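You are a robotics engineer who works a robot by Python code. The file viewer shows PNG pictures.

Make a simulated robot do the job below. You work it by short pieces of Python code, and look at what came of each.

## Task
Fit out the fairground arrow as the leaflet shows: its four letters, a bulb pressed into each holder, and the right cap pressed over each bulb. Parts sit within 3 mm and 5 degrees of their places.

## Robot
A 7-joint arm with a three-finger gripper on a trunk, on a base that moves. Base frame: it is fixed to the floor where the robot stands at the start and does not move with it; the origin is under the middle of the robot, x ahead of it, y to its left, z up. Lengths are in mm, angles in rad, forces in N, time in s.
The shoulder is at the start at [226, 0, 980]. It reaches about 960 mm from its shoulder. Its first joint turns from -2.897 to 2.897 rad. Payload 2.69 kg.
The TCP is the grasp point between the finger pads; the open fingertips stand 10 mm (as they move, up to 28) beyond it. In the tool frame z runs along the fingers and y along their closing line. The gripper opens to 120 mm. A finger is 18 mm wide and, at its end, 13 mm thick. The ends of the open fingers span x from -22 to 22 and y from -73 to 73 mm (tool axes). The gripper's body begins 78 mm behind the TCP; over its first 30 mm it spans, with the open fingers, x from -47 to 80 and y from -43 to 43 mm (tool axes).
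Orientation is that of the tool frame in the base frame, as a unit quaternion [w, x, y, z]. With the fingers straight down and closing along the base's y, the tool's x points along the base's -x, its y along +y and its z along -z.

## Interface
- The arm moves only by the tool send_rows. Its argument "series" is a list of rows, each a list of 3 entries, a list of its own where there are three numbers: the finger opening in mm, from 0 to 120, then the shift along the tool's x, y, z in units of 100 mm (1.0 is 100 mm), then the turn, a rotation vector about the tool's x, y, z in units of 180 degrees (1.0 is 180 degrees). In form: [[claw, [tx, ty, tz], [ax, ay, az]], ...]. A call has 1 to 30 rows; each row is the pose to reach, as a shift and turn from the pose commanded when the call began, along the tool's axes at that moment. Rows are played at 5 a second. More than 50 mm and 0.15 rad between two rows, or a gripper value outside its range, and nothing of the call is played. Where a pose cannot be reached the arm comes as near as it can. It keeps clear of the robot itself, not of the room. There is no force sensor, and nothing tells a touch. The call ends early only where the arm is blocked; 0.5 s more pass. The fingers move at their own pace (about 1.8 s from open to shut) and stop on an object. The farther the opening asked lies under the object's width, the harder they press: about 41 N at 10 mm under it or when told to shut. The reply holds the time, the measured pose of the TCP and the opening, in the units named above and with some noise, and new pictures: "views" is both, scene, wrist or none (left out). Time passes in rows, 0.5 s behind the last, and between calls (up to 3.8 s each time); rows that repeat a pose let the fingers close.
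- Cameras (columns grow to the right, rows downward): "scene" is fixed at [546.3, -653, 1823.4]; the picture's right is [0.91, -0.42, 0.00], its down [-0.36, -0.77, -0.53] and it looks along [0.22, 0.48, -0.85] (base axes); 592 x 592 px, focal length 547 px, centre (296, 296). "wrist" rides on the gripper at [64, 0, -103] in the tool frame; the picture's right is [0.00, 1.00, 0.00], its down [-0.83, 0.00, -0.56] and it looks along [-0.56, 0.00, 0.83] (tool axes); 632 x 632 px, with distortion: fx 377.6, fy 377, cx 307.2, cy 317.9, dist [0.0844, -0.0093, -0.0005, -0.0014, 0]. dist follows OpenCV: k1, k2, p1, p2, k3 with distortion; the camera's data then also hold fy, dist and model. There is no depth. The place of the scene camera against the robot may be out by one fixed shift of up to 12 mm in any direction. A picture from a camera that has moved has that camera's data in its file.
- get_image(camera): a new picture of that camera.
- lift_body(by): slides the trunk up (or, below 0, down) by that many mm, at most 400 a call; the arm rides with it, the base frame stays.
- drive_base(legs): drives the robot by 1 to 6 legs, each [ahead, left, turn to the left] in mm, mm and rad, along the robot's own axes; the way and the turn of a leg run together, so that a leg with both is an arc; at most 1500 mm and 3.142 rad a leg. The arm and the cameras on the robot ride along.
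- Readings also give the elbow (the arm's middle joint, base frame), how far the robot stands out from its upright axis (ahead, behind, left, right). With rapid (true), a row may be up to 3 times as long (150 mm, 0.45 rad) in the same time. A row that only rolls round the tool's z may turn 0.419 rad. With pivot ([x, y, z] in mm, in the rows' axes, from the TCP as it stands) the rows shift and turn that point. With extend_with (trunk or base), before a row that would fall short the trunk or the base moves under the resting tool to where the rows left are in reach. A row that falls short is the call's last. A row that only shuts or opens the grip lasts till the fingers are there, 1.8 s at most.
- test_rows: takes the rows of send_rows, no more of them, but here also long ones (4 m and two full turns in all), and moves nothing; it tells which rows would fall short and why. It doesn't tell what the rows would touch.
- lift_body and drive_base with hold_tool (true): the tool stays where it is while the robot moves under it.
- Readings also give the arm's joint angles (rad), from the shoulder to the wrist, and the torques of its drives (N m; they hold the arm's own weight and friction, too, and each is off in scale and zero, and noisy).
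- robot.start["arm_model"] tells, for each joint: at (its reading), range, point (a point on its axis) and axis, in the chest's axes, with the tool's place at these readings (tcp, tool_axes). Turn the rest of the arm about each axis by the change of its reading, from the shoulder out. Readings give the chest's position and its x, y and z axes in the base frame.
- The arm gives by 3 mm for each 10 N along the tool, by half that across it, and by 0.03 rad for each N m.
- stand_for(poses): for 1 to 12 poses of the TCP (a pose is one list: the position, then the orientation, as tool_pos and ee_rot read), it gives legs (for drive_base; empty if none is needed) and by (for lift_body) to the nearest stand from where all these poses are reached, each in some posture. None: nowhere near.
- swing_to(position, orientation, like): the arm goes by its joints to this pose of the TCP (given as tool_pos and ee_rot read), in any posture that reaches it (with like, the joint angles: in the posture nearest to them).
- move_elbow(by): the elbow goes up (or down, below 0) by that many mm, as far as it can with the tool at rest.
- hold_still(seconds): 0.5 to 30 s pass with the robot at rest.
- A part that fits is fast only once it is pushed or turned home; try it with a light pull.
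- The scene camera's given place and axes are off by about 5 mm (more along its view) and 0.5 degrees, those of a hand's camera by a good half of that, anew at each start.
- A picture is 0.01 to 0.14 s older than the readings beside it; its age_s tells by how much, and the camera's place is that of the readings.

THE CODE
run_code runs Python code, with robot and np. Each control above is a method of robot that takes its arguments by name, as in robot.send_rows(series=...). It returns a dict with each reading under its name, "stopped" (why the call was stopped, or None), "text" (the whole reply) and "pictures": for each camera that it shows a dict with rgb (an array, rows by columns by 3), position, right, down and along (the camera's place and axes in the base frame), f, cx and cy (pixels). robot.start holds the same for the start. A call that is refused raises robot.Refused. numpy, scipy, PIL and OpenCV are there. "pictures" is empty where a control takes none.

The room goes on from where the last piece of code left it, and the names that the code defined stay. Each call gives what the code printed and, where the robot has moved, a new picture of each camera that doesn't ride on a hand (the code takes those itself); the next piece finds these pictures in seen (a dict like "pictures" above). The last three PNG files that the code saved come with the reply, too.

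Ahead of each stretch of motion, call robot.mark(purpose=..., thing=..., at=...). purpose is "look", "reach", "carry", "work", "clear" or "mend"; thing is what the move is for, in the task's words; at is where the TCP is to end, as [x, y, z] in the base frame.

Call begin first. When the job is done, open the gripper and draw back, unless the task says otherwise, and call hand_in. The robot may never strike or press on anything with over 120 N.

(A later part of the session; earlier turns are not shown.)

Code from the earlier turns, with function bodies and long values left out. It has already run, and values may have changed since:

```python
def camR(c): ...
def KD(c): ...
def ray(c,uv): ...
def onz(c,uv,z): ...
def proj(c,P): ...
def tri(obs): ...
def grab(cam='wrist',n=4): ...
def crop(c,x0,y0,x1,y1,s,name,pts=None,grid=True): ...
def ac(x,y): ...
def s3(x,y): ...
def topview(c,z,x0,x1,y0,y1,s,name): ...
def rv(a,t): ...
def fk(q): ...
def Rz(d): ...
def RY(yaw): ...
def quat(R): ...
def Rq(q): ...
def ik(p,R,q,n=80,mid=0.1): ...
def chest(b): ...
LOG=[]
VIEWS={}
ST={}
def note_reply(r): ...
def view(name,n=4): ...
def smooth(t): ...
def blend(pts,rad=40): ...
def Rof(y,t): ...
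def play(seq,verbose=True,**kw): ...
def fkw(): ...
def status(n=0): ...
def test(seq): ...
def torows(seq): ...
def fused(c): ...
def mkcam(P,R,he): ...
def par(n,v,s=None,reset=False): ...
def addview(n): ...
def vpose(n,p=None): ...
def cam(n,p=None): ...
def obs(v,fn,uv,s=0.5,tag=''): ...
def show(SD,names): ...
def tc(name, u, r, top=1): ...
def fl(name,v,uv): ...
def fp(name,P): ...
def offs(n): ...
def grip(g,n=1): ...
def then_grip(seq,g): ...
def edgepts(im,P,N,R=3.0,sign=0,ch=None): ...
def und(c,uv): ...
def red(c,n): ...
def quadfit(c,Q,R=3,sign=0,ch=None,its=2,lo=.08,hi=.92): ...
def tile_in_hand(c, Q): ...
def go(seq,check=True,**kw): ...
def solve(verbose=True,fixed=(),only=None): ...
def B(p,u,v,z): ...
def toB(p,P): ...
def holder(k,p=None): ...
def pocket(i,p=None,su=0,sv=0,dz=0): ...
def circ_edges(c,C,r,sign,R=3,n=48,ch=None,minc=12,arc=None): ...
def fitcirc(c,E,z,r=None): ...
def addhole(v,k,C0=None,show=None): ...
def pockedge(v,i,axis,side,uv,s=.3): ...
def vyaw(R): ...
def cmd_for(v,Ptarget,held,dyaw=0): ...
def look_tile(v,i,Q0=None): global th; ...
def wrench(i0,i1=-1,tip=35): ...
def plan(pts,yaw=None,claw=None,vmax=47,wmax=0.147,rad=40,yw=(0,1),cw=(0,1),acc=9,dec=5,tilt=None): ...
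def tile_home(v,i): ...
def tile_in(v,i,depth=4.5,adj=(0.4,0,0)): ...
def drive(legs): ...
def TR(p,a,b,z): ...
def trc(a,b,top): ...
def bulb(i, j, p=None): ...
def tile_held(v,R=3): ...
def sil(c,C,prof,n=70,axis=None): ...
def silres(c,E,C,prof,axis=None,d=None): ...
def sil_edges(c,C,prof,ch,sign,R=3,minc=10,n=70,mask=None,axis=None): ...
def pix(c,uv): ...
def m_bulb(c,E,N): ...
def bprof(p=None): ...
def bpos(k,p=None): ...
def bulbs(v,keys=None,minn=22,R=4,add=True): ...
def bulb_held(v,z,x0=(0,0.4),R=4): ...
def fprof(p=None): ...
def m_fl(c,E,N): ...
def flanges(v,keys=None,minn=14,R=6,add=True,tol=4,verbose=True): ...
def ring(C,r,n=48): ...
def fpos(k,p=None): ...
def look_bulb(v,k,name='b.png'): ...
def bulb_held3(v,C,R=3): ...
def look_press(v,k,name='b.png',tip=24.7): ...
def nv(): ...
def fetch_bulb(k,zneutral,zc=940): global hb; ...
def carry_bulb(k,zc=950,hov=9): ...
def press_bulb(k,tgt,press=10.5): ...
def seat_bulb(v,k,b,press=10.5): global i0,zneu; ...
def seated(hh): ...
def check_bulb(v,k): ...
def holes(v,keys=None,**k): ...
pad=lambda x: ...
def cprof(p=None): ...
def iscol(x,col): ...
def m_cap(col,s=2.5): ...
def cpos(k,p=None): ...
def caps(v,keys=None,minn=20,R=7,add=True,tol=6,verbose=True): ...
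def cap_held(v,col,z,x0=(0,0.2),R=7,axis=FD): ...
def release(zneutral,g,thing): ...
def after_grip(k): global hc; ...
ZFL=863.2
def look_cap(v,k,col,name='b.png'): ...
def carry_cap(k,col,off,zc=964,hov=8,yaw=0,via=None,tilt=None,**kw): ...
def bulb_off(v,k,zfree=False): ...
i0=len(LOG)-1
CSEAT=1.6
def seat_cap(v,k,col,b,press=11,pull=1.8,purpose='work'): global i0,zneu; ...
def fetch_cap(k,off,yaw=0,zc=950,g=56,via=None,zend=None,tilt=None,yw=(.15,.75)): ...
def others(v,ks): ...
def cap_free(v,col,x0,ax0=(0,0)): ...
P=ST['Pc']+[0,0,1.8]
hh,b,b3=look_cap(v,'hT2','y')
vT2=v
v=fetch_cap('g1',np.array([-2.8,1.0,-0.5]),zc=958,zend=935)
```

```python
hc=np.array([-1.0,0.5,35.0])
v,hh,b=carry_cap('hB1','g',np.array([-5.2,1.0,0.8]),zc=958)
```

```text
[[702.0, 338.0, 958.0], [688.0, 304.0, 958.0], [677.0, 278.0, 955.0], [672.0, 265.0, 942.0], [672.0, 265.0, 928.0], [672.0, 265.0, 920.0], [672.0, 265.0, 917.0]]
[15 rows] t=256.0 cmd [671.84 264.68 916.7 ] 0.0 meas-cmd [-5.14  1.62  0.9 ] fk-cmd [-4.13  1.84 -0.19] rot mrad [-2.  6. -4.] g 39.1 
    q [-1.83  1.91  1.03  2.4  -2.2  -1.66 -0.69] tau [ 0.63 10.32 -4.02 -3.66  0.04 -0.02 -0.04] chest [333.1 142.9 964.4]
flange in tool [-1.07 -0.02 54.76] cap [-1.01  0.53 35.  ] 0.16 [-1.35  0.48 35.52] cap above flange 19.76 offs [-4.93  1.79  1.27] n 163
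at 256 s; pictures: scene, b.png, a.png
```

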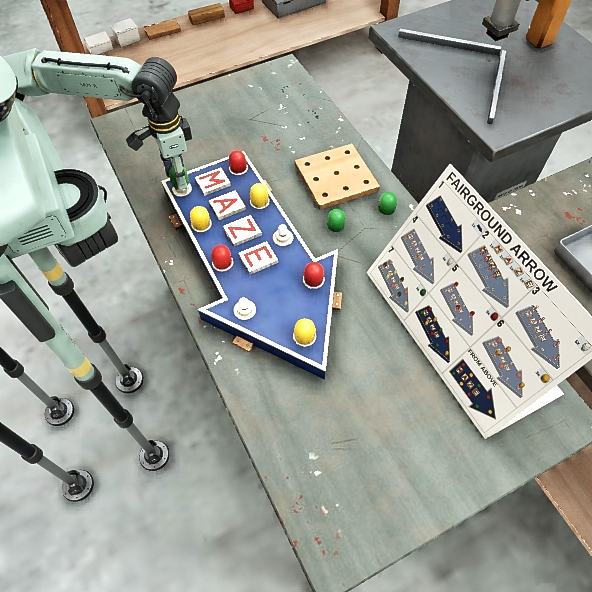

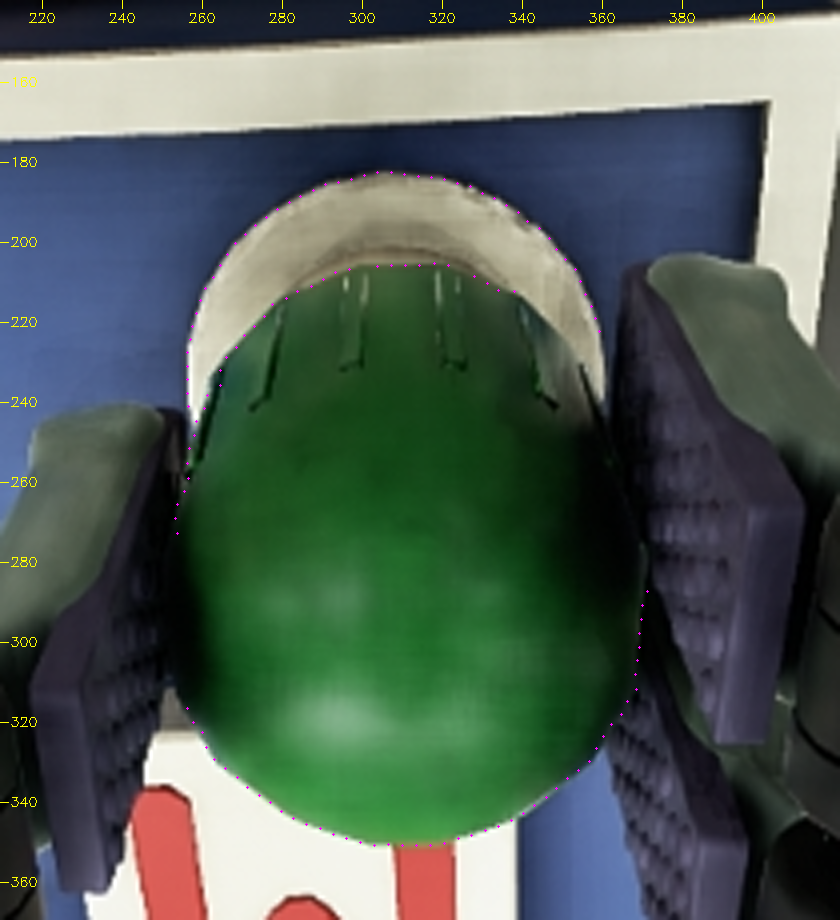

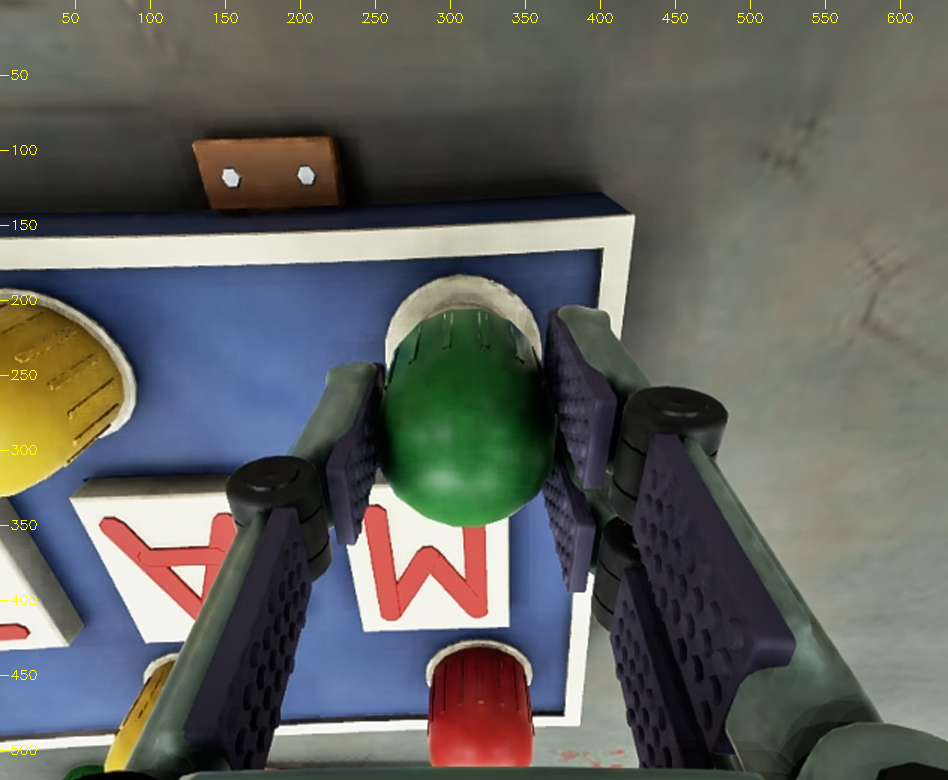

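```python
d,e,f=seat_cap(v,'hB1','g',b,pull=1.5)
c=cam(vT2); crop(c,150,330,480,520,3,'a.png')
```

```text
corr [ -0.07  -0.64 -18.16]
[11 rows] t=258.5 cmd [671.77 264.04 900.04] 0.0 meas-cmd [-6.17  1.16 -1.04] fk-cmd [-5.17  0.92 -2.83] rot mrad [ 0.  4. -4.] g 39.1 
    q [-1.84  1.9   1.07  2.44 -2.17 -1.62 -0.7 ] tau [ 1.07 10.65 -4.62 -4.36 -0.12  0.77  0.03] chest [333.1 143.  963.9]
flange in tool [-1.39  0.54 36.26] cap [-1.43  0.54 35.  ] 0.17 [-1.61  0.52 35.27] cap above flange 1.26 offs [-5.34  1.7  -0.58] n 133
pull force [-2.33  1.76 -1.81] height 1.26 off centre [0.04 0.  ]
at 259 s; pictures: scene, b.png, a.png
```

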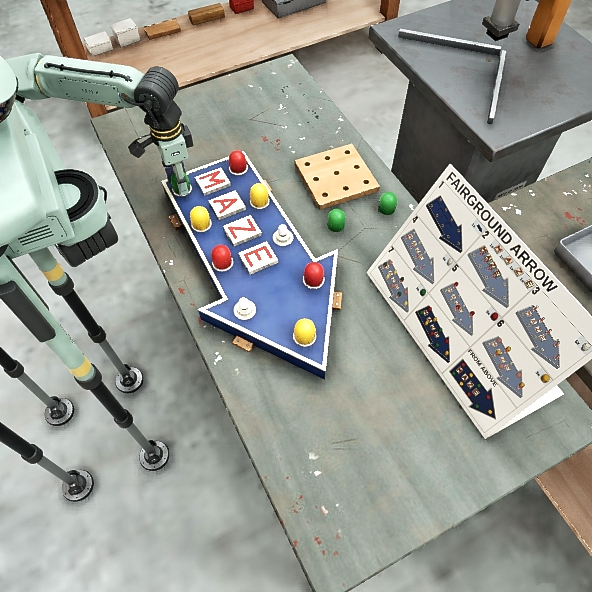

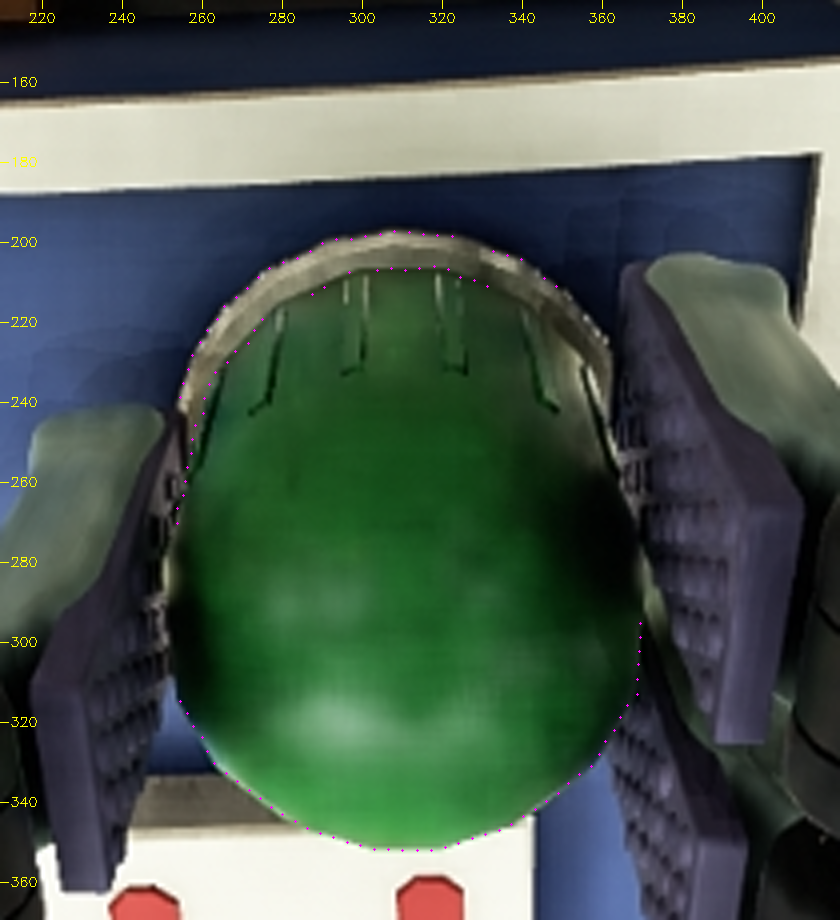

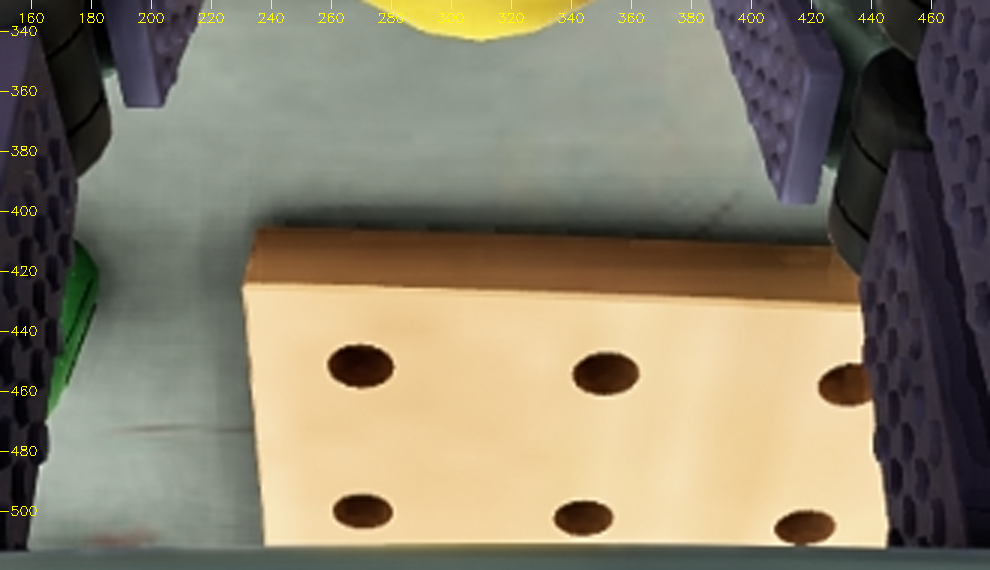

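```python
P=ST['Pc']+[0,0,1.3]
robot.mark(purpose='work',thing='green cap',at=list(map(float,P)))
go([(26,P,0.0,np.zeros(3))]); print(wrench(i0,tip=30)[0])
v=nv(); hh,b,b3=look_cap(v,'hB1','g',None); print('seat',hh-b3)
c=cam(vT2); print('tray corner',onz(c,np.array([235.5,406]),821.8),onz(c,np.array([231,424.5]),841),onz(c,np.array([238,511]),841)); print(cpos('g2'),cpos('g3'))
```

```text
[1 rows] t=259.3 cmd [671.77 264.04 901.34] 0.0 meas-cmd [-5.27  0.86  1.86] fk-cmd [-3.55  1.52 -0.13] rot mrad [-2.  6. -4.] g 39.1 
    q [-1.83  1.9   1.06  2.43 -2.17 -1.62 -0.7 ] tau [-0.07 10.2  -4.09 -3.38  0.06  0.02 -0.06] chest [333.2 142.9 964.3]
[ 1.36 -0.29  0.62  0.08  0.4  -0.02]
flange in tool [-0.51  0.65 39.7 ] cap [-1.39  0.51 35.  ] 0.16 [-1.6   0.5  35.35] cap above flange 4.7 offs [-4.38  1.66  1.56] n 147
seat [1.09 0.15 4.34]
tray corner [950.03 101.41 821.8 ] [946.1  102.33 841.  ] [1040.13   96.85  841.  ]
[963.85  42.74 821.63] [1097.99   36.48  821.63]
at 259 s; pictures: scene
```

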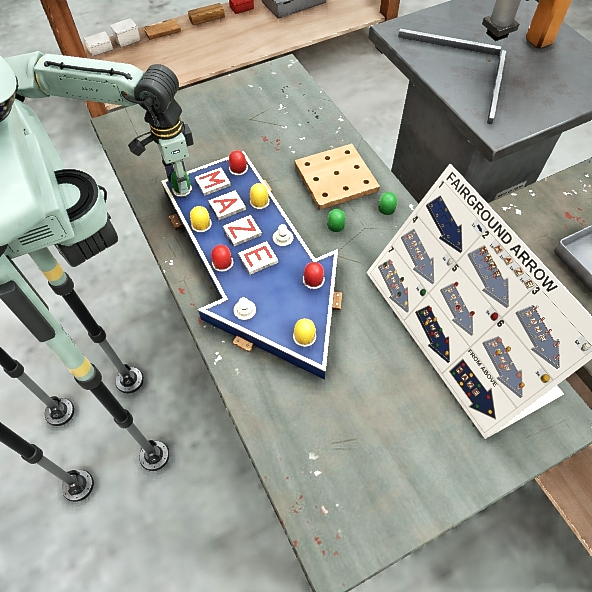

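```python
tgt=cmd_for(v,np.r_[holder('hB1')[:2],ZFL+CSEAT],np.r_[b[:2],hc[2]]); print('corr',tgt-ST['Pc']); i0=len(LOG)-1; zfree=offs(v)[0][2]
robot.mark(purpose='mend',thing='green cap',at=list(map(float,tgt)))
go([(26,tgt+[0,0,dz],0.0,np.zeros(3)) for dz in (1.5,-4,-9,-11.5,-11.5,-5,-0.5,0.9)]); print(wrench(i0,tip=30)[0])
v=nv(); hh,b,b3=look_cap(v,'hB1','g'); print('seat',hh-b3,'held down by',zfree-offs(v)[0][2]); zneu=tgt[2]
```

```text
corr [-0.91  0.12 -3.09]
[8 rows] t=261.3 cmd [670.86 264.16 899.15] 0.0 meas-cmd [-6.56  1.94  1.85] fk-cmd [-4.85  1.72 -0.72] rot mrad [-2.  6. -4.] g 39.1 
    q [-1.84  1.89  1.07  2.44 -2.17 -1.63 -0.7 ] tau [ 0.35 11.2  -3.92 -3.67  0.   -0.13 -0.01] chest [333.1 142.9 964.1]
[-1.4   0.28 -0.99 -0.13 -0.52  0.05]
flange in tool [-2.18  0.16 37.13] cap [-1.79  0.6  35.  ] 0.13 [-1.79  0.6  35.  ] cap above flange 2.13 offs [-5.15  2.01  1.19] n 140
seat [-0.39 -0.44  2.13] held down by 0.3644205125293638
at 261 s; pictures: scene, b.png
```

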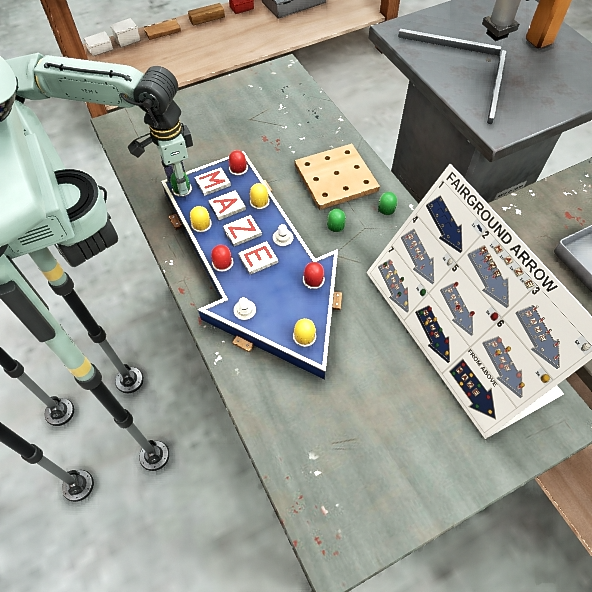

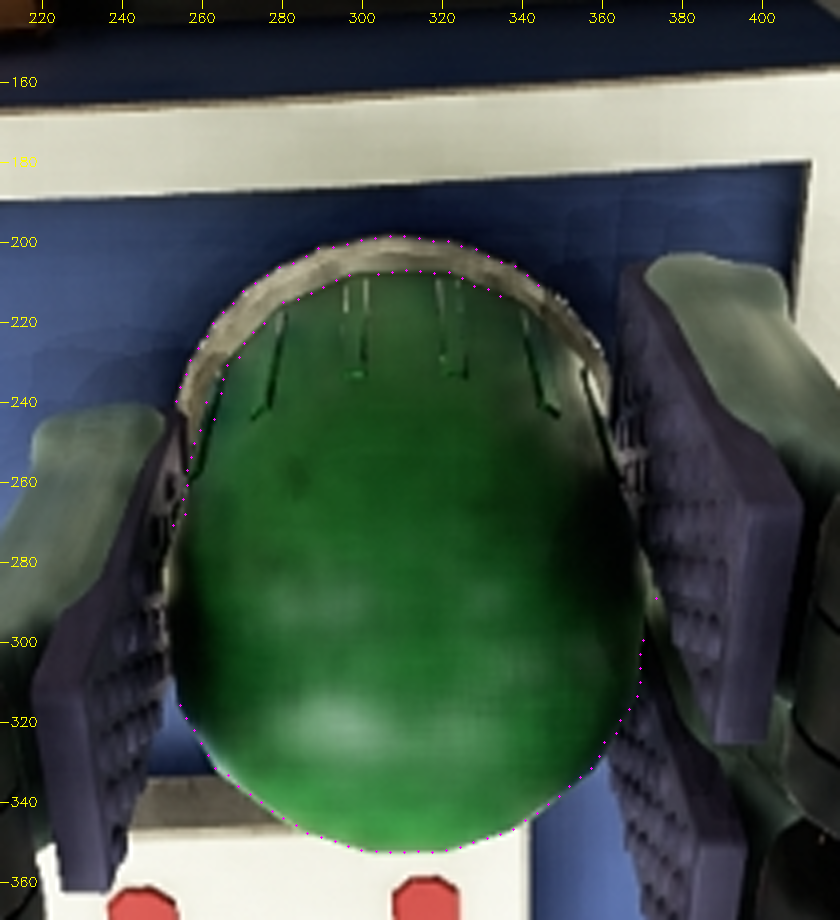

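```python
e=(hh-b3)[:2]-np.array([0.2,0.1]); dP=RY(0)@np.r_[e,0]; print(dP)
tgt=np.r_[ST['Pc'][:2]+dP[:2],zneu]
robot.mark(purpose='mend',thing='green cap',at=list(map(float,tgt)))
go([(26,tgt+[0,0,dz],0.0,np.zeros(3)) for dz in (7,12,7,2.5)])
v=nv(); hh,b,b3=look_cap(v,'hB1','g'); print('seat',hh-b3); print(cap_free(v,'g',hc)[::2])
```

```text
[ 0.59 -0.54  0.  ]
[4 rows] t=262.4 cmd [671.46 263.62 900.75] 0.0 meas-cmd [-4.36  2.18  0.15] fk-cmd [-4.15  1.28 -0.52] rot mrad [-4.  6. -4.] g 39.1 
    q [-1.83  1.9   1.06  2.43 -2.17 -1.62 -0.7 ] tau [ 0.62 10.33 -4.05 -3.42  0.05  0.   -0.05] chest [333.1 142.9 963.7]
flange in tool [-1.08  1.11 38.81] cap [-1.78  0.65 35.  ] 0.13 [-1.69  0.67 34.87] cap above flange 3.81 offs [-4.64  1.68  1.27] n 146
seat [0.62 0.44 3.95]
(array([-1.61,  1.01, 34.89,  0.81,  0.23]), np.float64(0.13876501789556528))
at 262 s; pictures: scene, b.png
```

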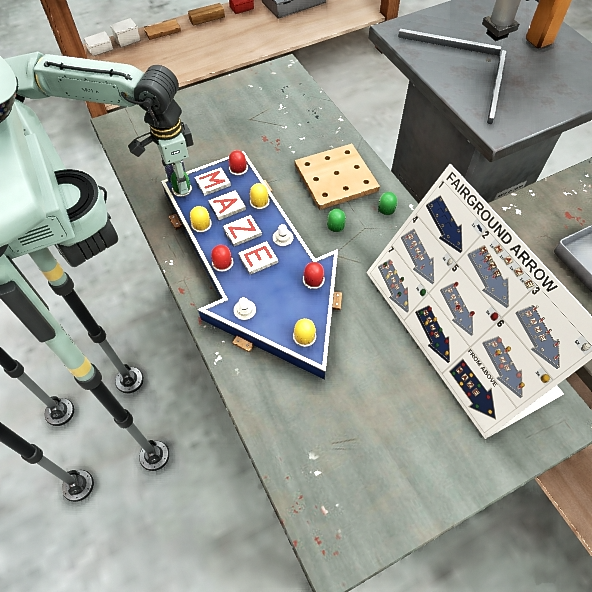

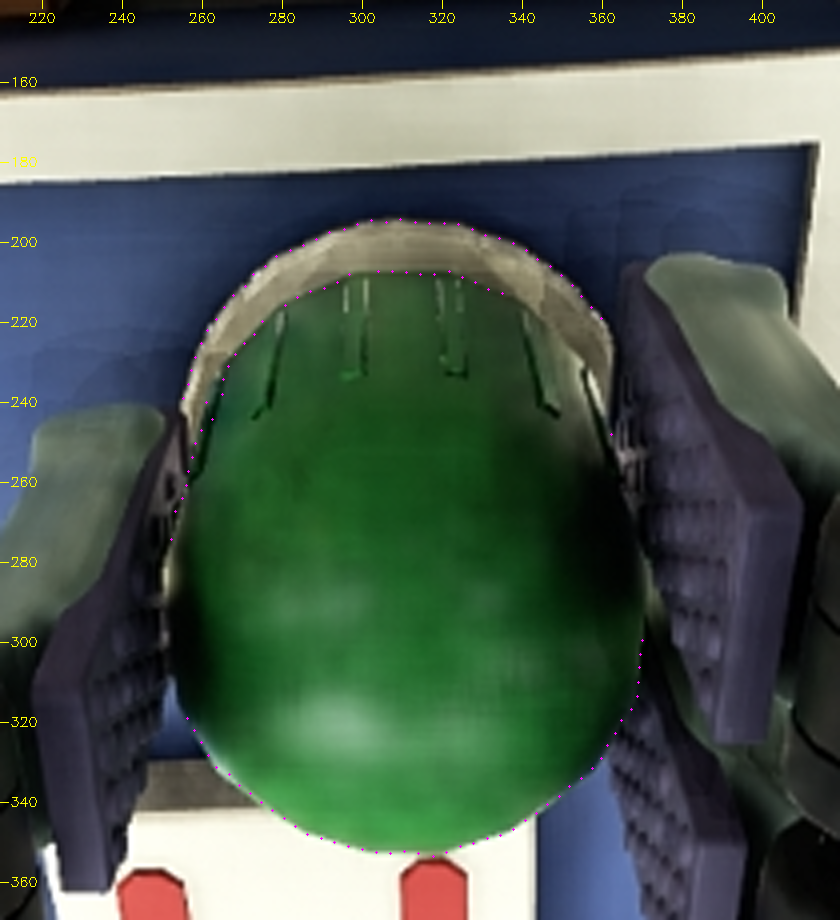

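```python
zfree=offs(v)[0][2]; i0=len(LOG)-1
tgt=np.r_[ST['Pc'][:2]+[-0.25,0.3],ST['Pc'][2]-(3.81-1.6)]; zneu=tgt[2]
robot.mark(purpose='mend',thing='green cap',at=list(map(float,tgt)))
go([(26,tgt+[0,0,dz],0.0,np.zeros(3)) for dz in (0,-4,-9,-12,-12,-7,-3,-0.5,0.7)]); print(wrench(i0,tip=30)[0])
v=nv(); hh,b,b3=look_cap(v,'hB1','g'); print('seat',hh-b3,'held down by',zfree-offs(v)[0][2])
```

```text
[9 rows] t=264.4 cmd [671.21 263.92 899.24] 0.0 meas-cmd [-5.71  1.68 -0.44] fk-cmd [-5.35  1.   -0.86] rot mrad [ 0.  2. -2.] g 39.1 
    q [-1.83  1.9   1.07  2.44 -2.16 -1.62 -0.7 ] tau [ 1.48 11.1  -4.39 -4.63 -0.05  0.72 -0.04] chest [332.4 142.9 964.8]
[-4.11  1.56 -2.29  0.12 -0.61  0.  ]
flange in tool [-1.57  0.68 35.82] cap [-1.93  0.62 35.  ] 0.14 [-1.91  0.62 34.98] cap above flange 0.82 offs [-5.06  1.62 -0.22] n 130
seat [0.34 0.05 0.84] held down by 1.4947524052184917
at 264 s; pictures: scene, b.png
```

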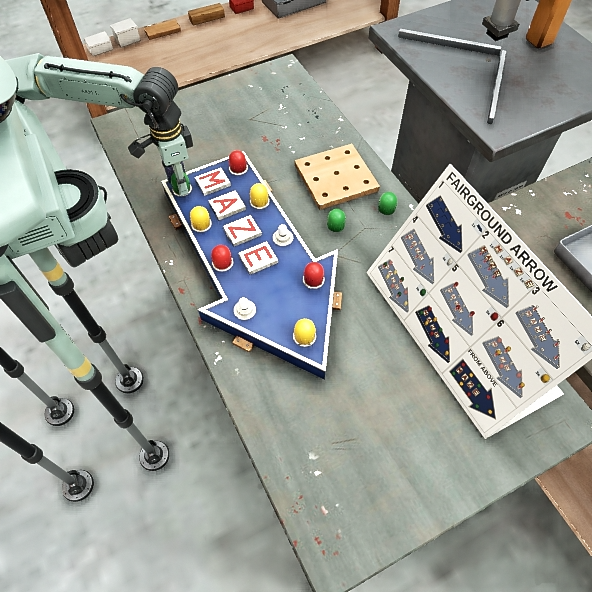

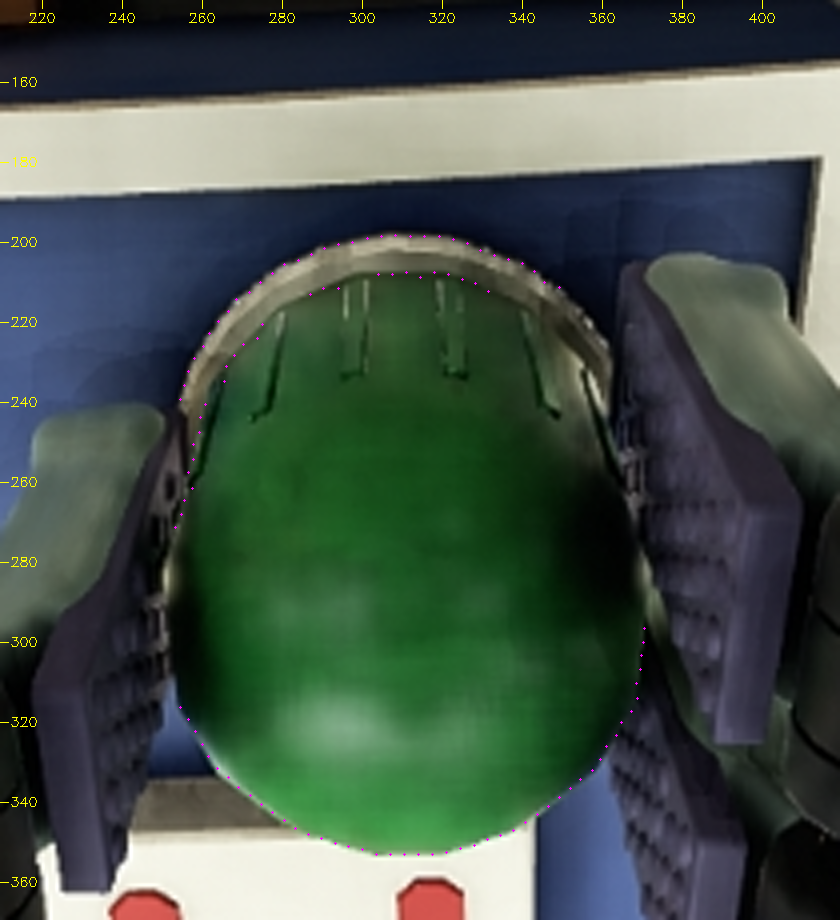

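```python
release(zneu-1.2,56,'green cap')
v=nv(); hh,b,b3=look_cap(v,'hB1','g'); print('seat',hh-b3); s_=hh-b3
assert np.linalg.norm(s_[:2]-[0.2,0.1])<0.35 and s_[2]<1.5
v=fetch_cap('g3',np.array([-6,-0.3,0.3]),zc=958,zend=935)
```

```text
flange in tool [-1.45  0.82 34.81] cap [-2.35  0.75 35.  ] 0.22 [-1.83  0.79 34.24] cap above flange -0.19 offs [-4.92  1.5   0.67] n 135
seat [0.38 0.03 0.57]
[19 rows] t=270.2 cmd [1103.99   36.68  857.33] 0.0 meas-cmd [-5.59 -0.28 -0.03] fk-cmd [-5.98 -0.41 -0.39] rot mrad [-4.  6.  0.] g 39.8 
    q [-0.26  1.81  1.64  0.83 -1.8  -1.68 -0.57] tau [ 0.35 25.59 -4.02 -1.04  0.04 -0.07 -0.03] chest [332.3 142.9 964.9]
from table [-0.23  0.46 35.98] held [-0.11  0.1  35.98] 0.21 [-0.56  0.04 36.8 ] offs [-6.06 -0.52  0.28]
at 270 s; pictures: scene, b.png, a.png
```

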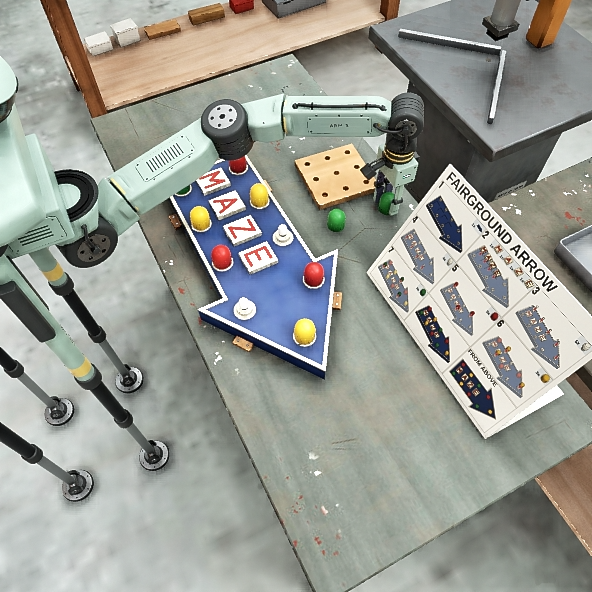

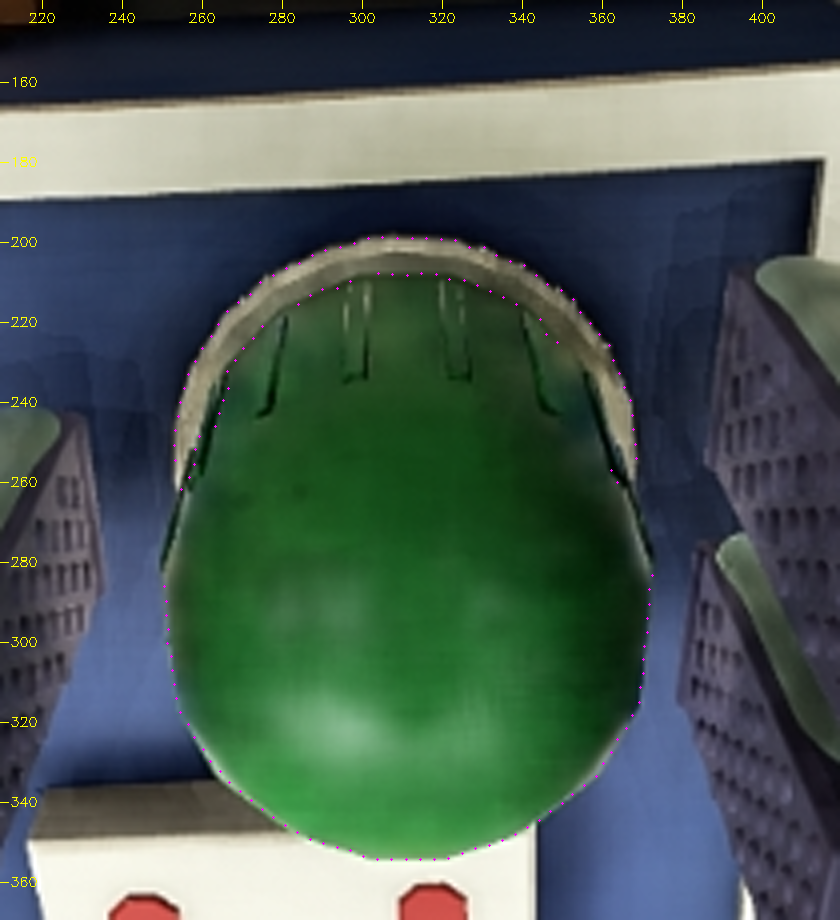

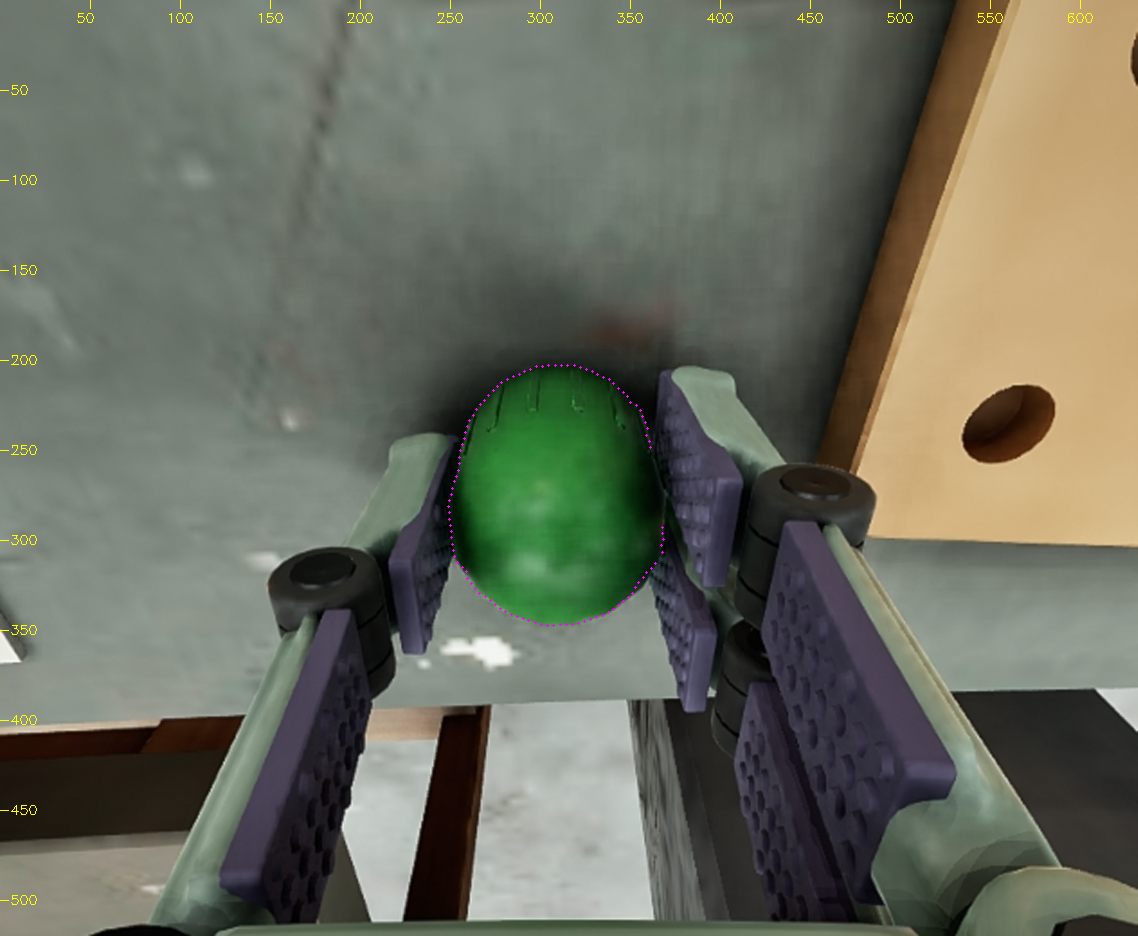

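```python
hc=np.array([-0.3,0.08,36.3])
v,hh,b=carry_cap('hT3','g',np.array([-6.3,0.6,1.3]),zc=958)
```

```text
[[910.0, 33.0, 958.0], [873.0, 33.0, 958.0], [845.0, 32.0, 956.0], [830.0, 32.0, 942.0], [830.0, 32.0, 928.0], [830.0, 32.0, 920.0], [830.0, 32.0, 918.0]]
[14 rows] t=273.3 cmd [829.88  32.16 917.5 ] 0.0 meas-cmd [-6.98  1.84  0.6 ] fk-cmd [-6.87  2.58  1.63] rot mrad [-4.  6.  0.] g 39.2 
    q [-0.82  1.94  1.28  2.   -2.03 -1.66 -1.25] tau [ 0.7  13.91 -5.49 -2.82 -0.02 -0.08  0.  ] chest [332.6 144.3 967.7]
flange in tool [-1.35 -0.33 55.24] cap [-1.61  0.81 36.3 ] 0.18 [-1.98  0.76 36.93] cap above flange 18.94 offs [-7.04  1.23  0.95] n 132
at 273 s; pictures: scene, b.png, a.png
```

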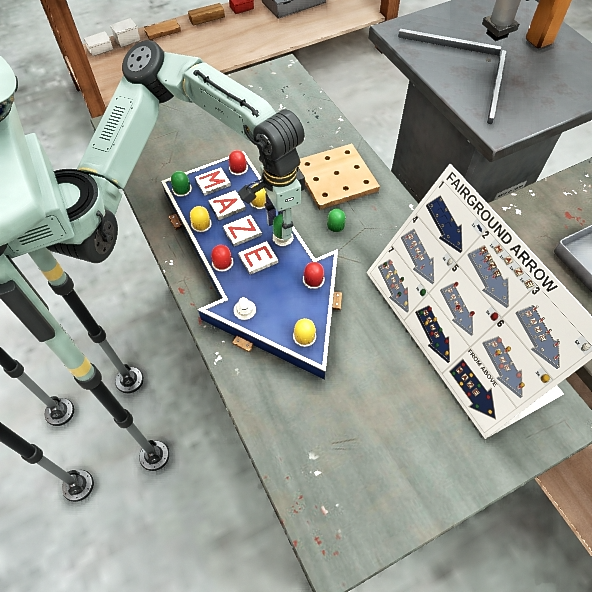

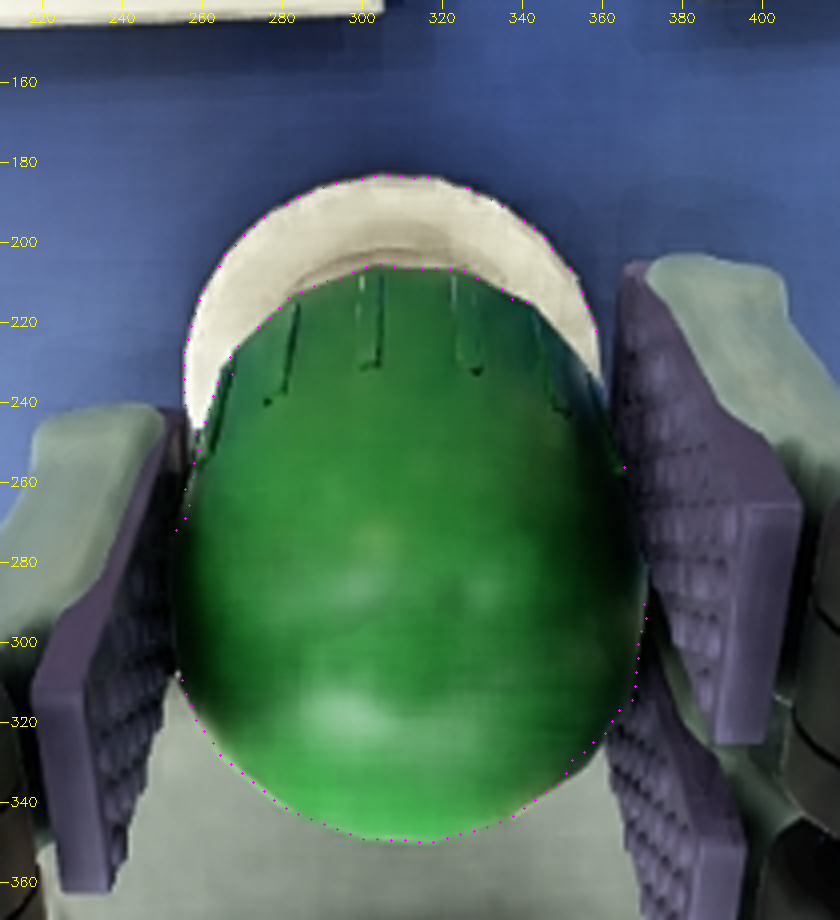

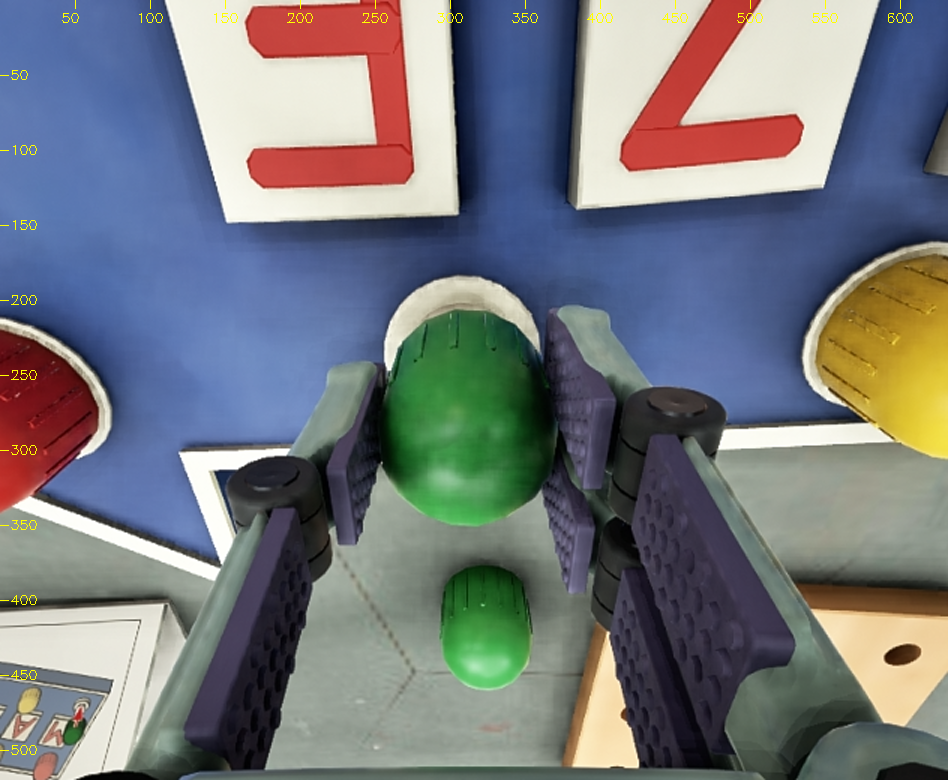

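```python
print(cap_free(v,'g',b)[::2]); zfree=offs(v)[0][2]
hc=np.array([-1.75,0.8,36.5]); b=hc.copy()
d,e,f=seat_cap(v,'hT3','g',b,press=11.5,pull=0.9)
v=list(VIEWS)[-1]; print('held down by',zfree-offs(v)[0][2])
```

```text
(array([-1.92,  0.93, 37.02,  0.45,  0.32]), np.float64(0.1366351891865456))
corr [ -0.51  -1.2  -17.14]
[11 rows] t=275.7 cmd [829.37  30.96 901.26] 0.0 meas-cmd [-7.27  0.24 -1.36] fk-cmd [-6.65  1.28 -0.15] rot mrad [-4.  4. -2.] g 39.2 
    q [-0.82  1.93  1.31  2.03 -2.01 -1.63 -1.26] tau [-0.8  14.55 -6.46 -4.2   0.53 -0.29  0.07] chest [332.8 143.6 966.1]
flange in tool [-1.75  0.82 37.72] cap [-1.79  0.86 36.5 ] 0.16 [-2.14  0.8  37.07] cap above flange 1.22 offs [-7.11  1.21 -0.33] n 102
pull force [-2.1  -2.79 -3.69] height 1.22 off centre [ 0.05 -0.04]
held down by 1.2812103608284815
at 276 s; pictures: scene, b.png
```

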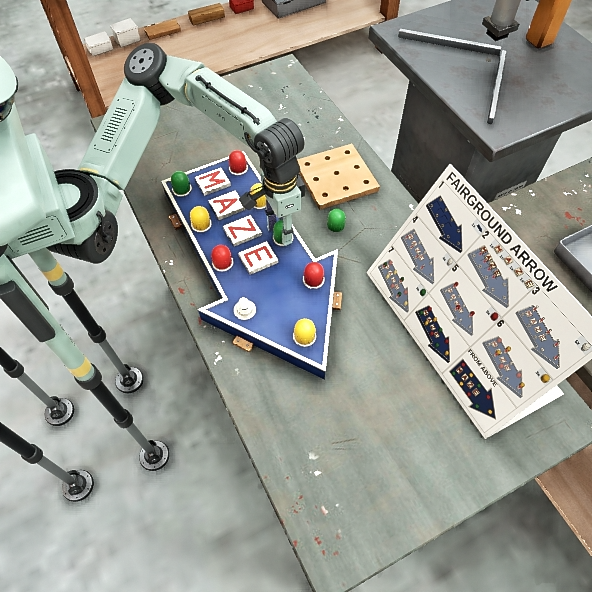

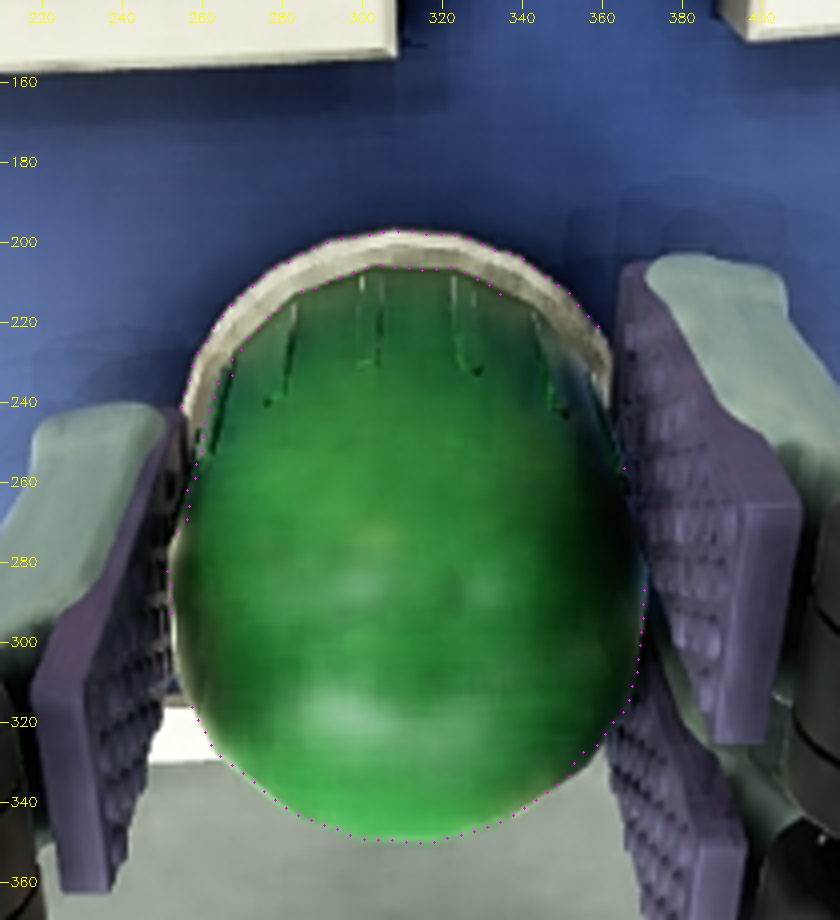

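```python
release(zneu-0.8,56,'green cap')
v=nv(); hh,b,b3=look_cap(v,'hT3','g'); s_=hh-b3; print('seat',s_)
assert np.linalg.norm(s_[:2]-[0.3,0.05])<0.35 and s_[2]<1.5
v=fetch_cap('g2',np.array([-6.5,0.3,0.3]),zc=955,zend=940)
```

```text
flange in tool [-0.82  1.3  37.9 ] cap [-0.8   1.29 36.5 ] 0.2 [-1.32  1.2  37.36] cap above flange 1.4 offs [-6.15  0.7   1.54] n 111
seat [0.5  0.09 0.54]
[12 rows] t=280.2 cmd [970.35  42.34 857.33] 0.0 meas-cmd [-5.75  0.16  1.07] fk-cmd [-5.4   1.29  1.35] rot mrad [-4.  6. -2.] g 39.9 
    q [-0.63  1.83  1.5   1.58 -1.84 -1.64 -0.96] tau [ 0.44 19.37 -6.13 -1.43  0.   -0.07 -0.02] chest [332.8 143.7 966.4]
from table [ 0.77 -0.84 36.99] held [ 0.7   0.48 36.99] 0.18 [ 0.48  0.46 37.38] offs [-5.52  1.35  1.28]
at 280 s; pictures: scene, b.png, a.png
```

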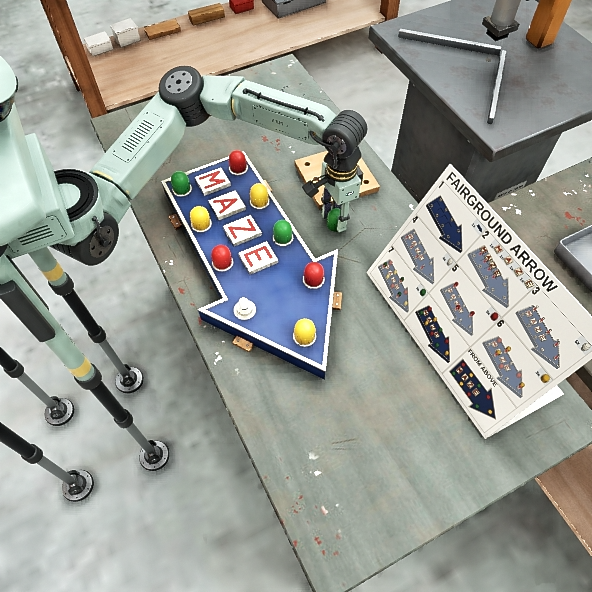

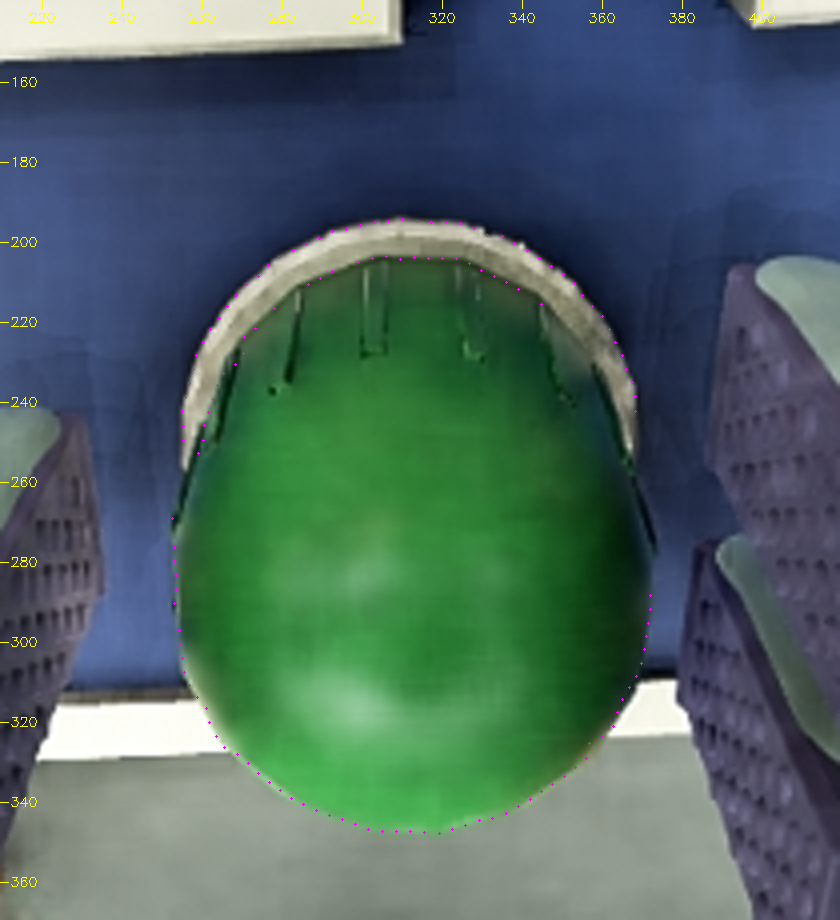

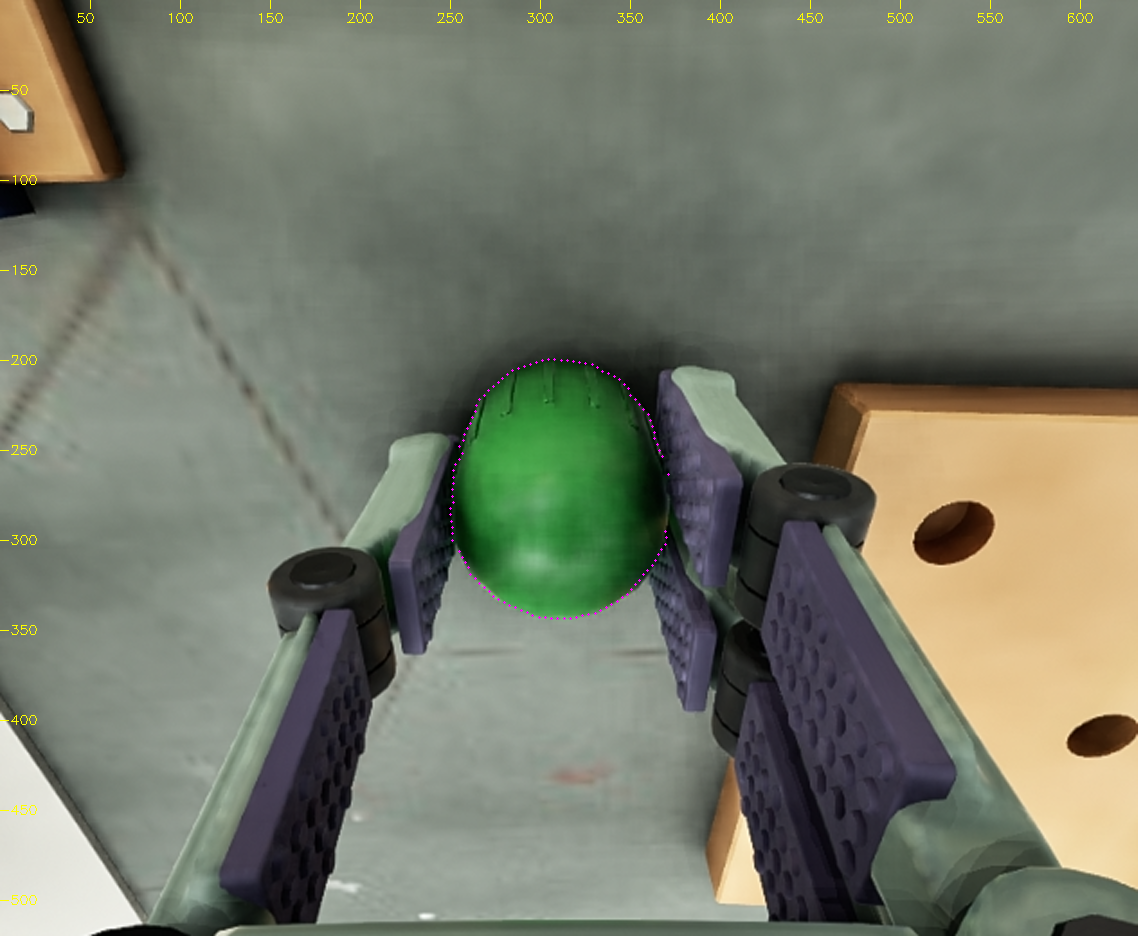

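```python
hc=np.array([0.6,0.47,37.1])
v,hh,b=carry_cap('hB4','g',np.array([-7.6,1.2,1.6]),zc=966)
```

```text
[[749.0, -72.0, 966.0], [717.0, -89.0, 966.0], [692.0, -102.0, 961.0], [685.0, -105.0, 943.0], [685.0, -105.0, 929.0], [685.0, -105.0, 921.0], [685.0, -105.0, 918.0]]
[16 rows] t=283.8 cmd [ 685.04 -105.31  918.  ] 0.0 meas-cmd [-6.14  1.81  3.3 ] fk-cmd [-5.49  1.95  2.58] rot mrad [-4.  6. -2.] g 39.9 
    q [-0.42  1.93  1.19  2.17 -2.09 -1.66 -1.85] tau [ 0.22 12.27 -4.94 -2.85  0.05  0.04 -0.04] chest [332.8 143.7 966.4]
flange in tool [ 2.    0.16 57.67] cap [ 0.48  0.58 37.1 ] 0.19 [ 0.23  0.56 37.54] cap above flange 20.57 offs [-5.85  1.67  2.86] n 180
at 284 s; pictures: scene, b.png, a.png
```

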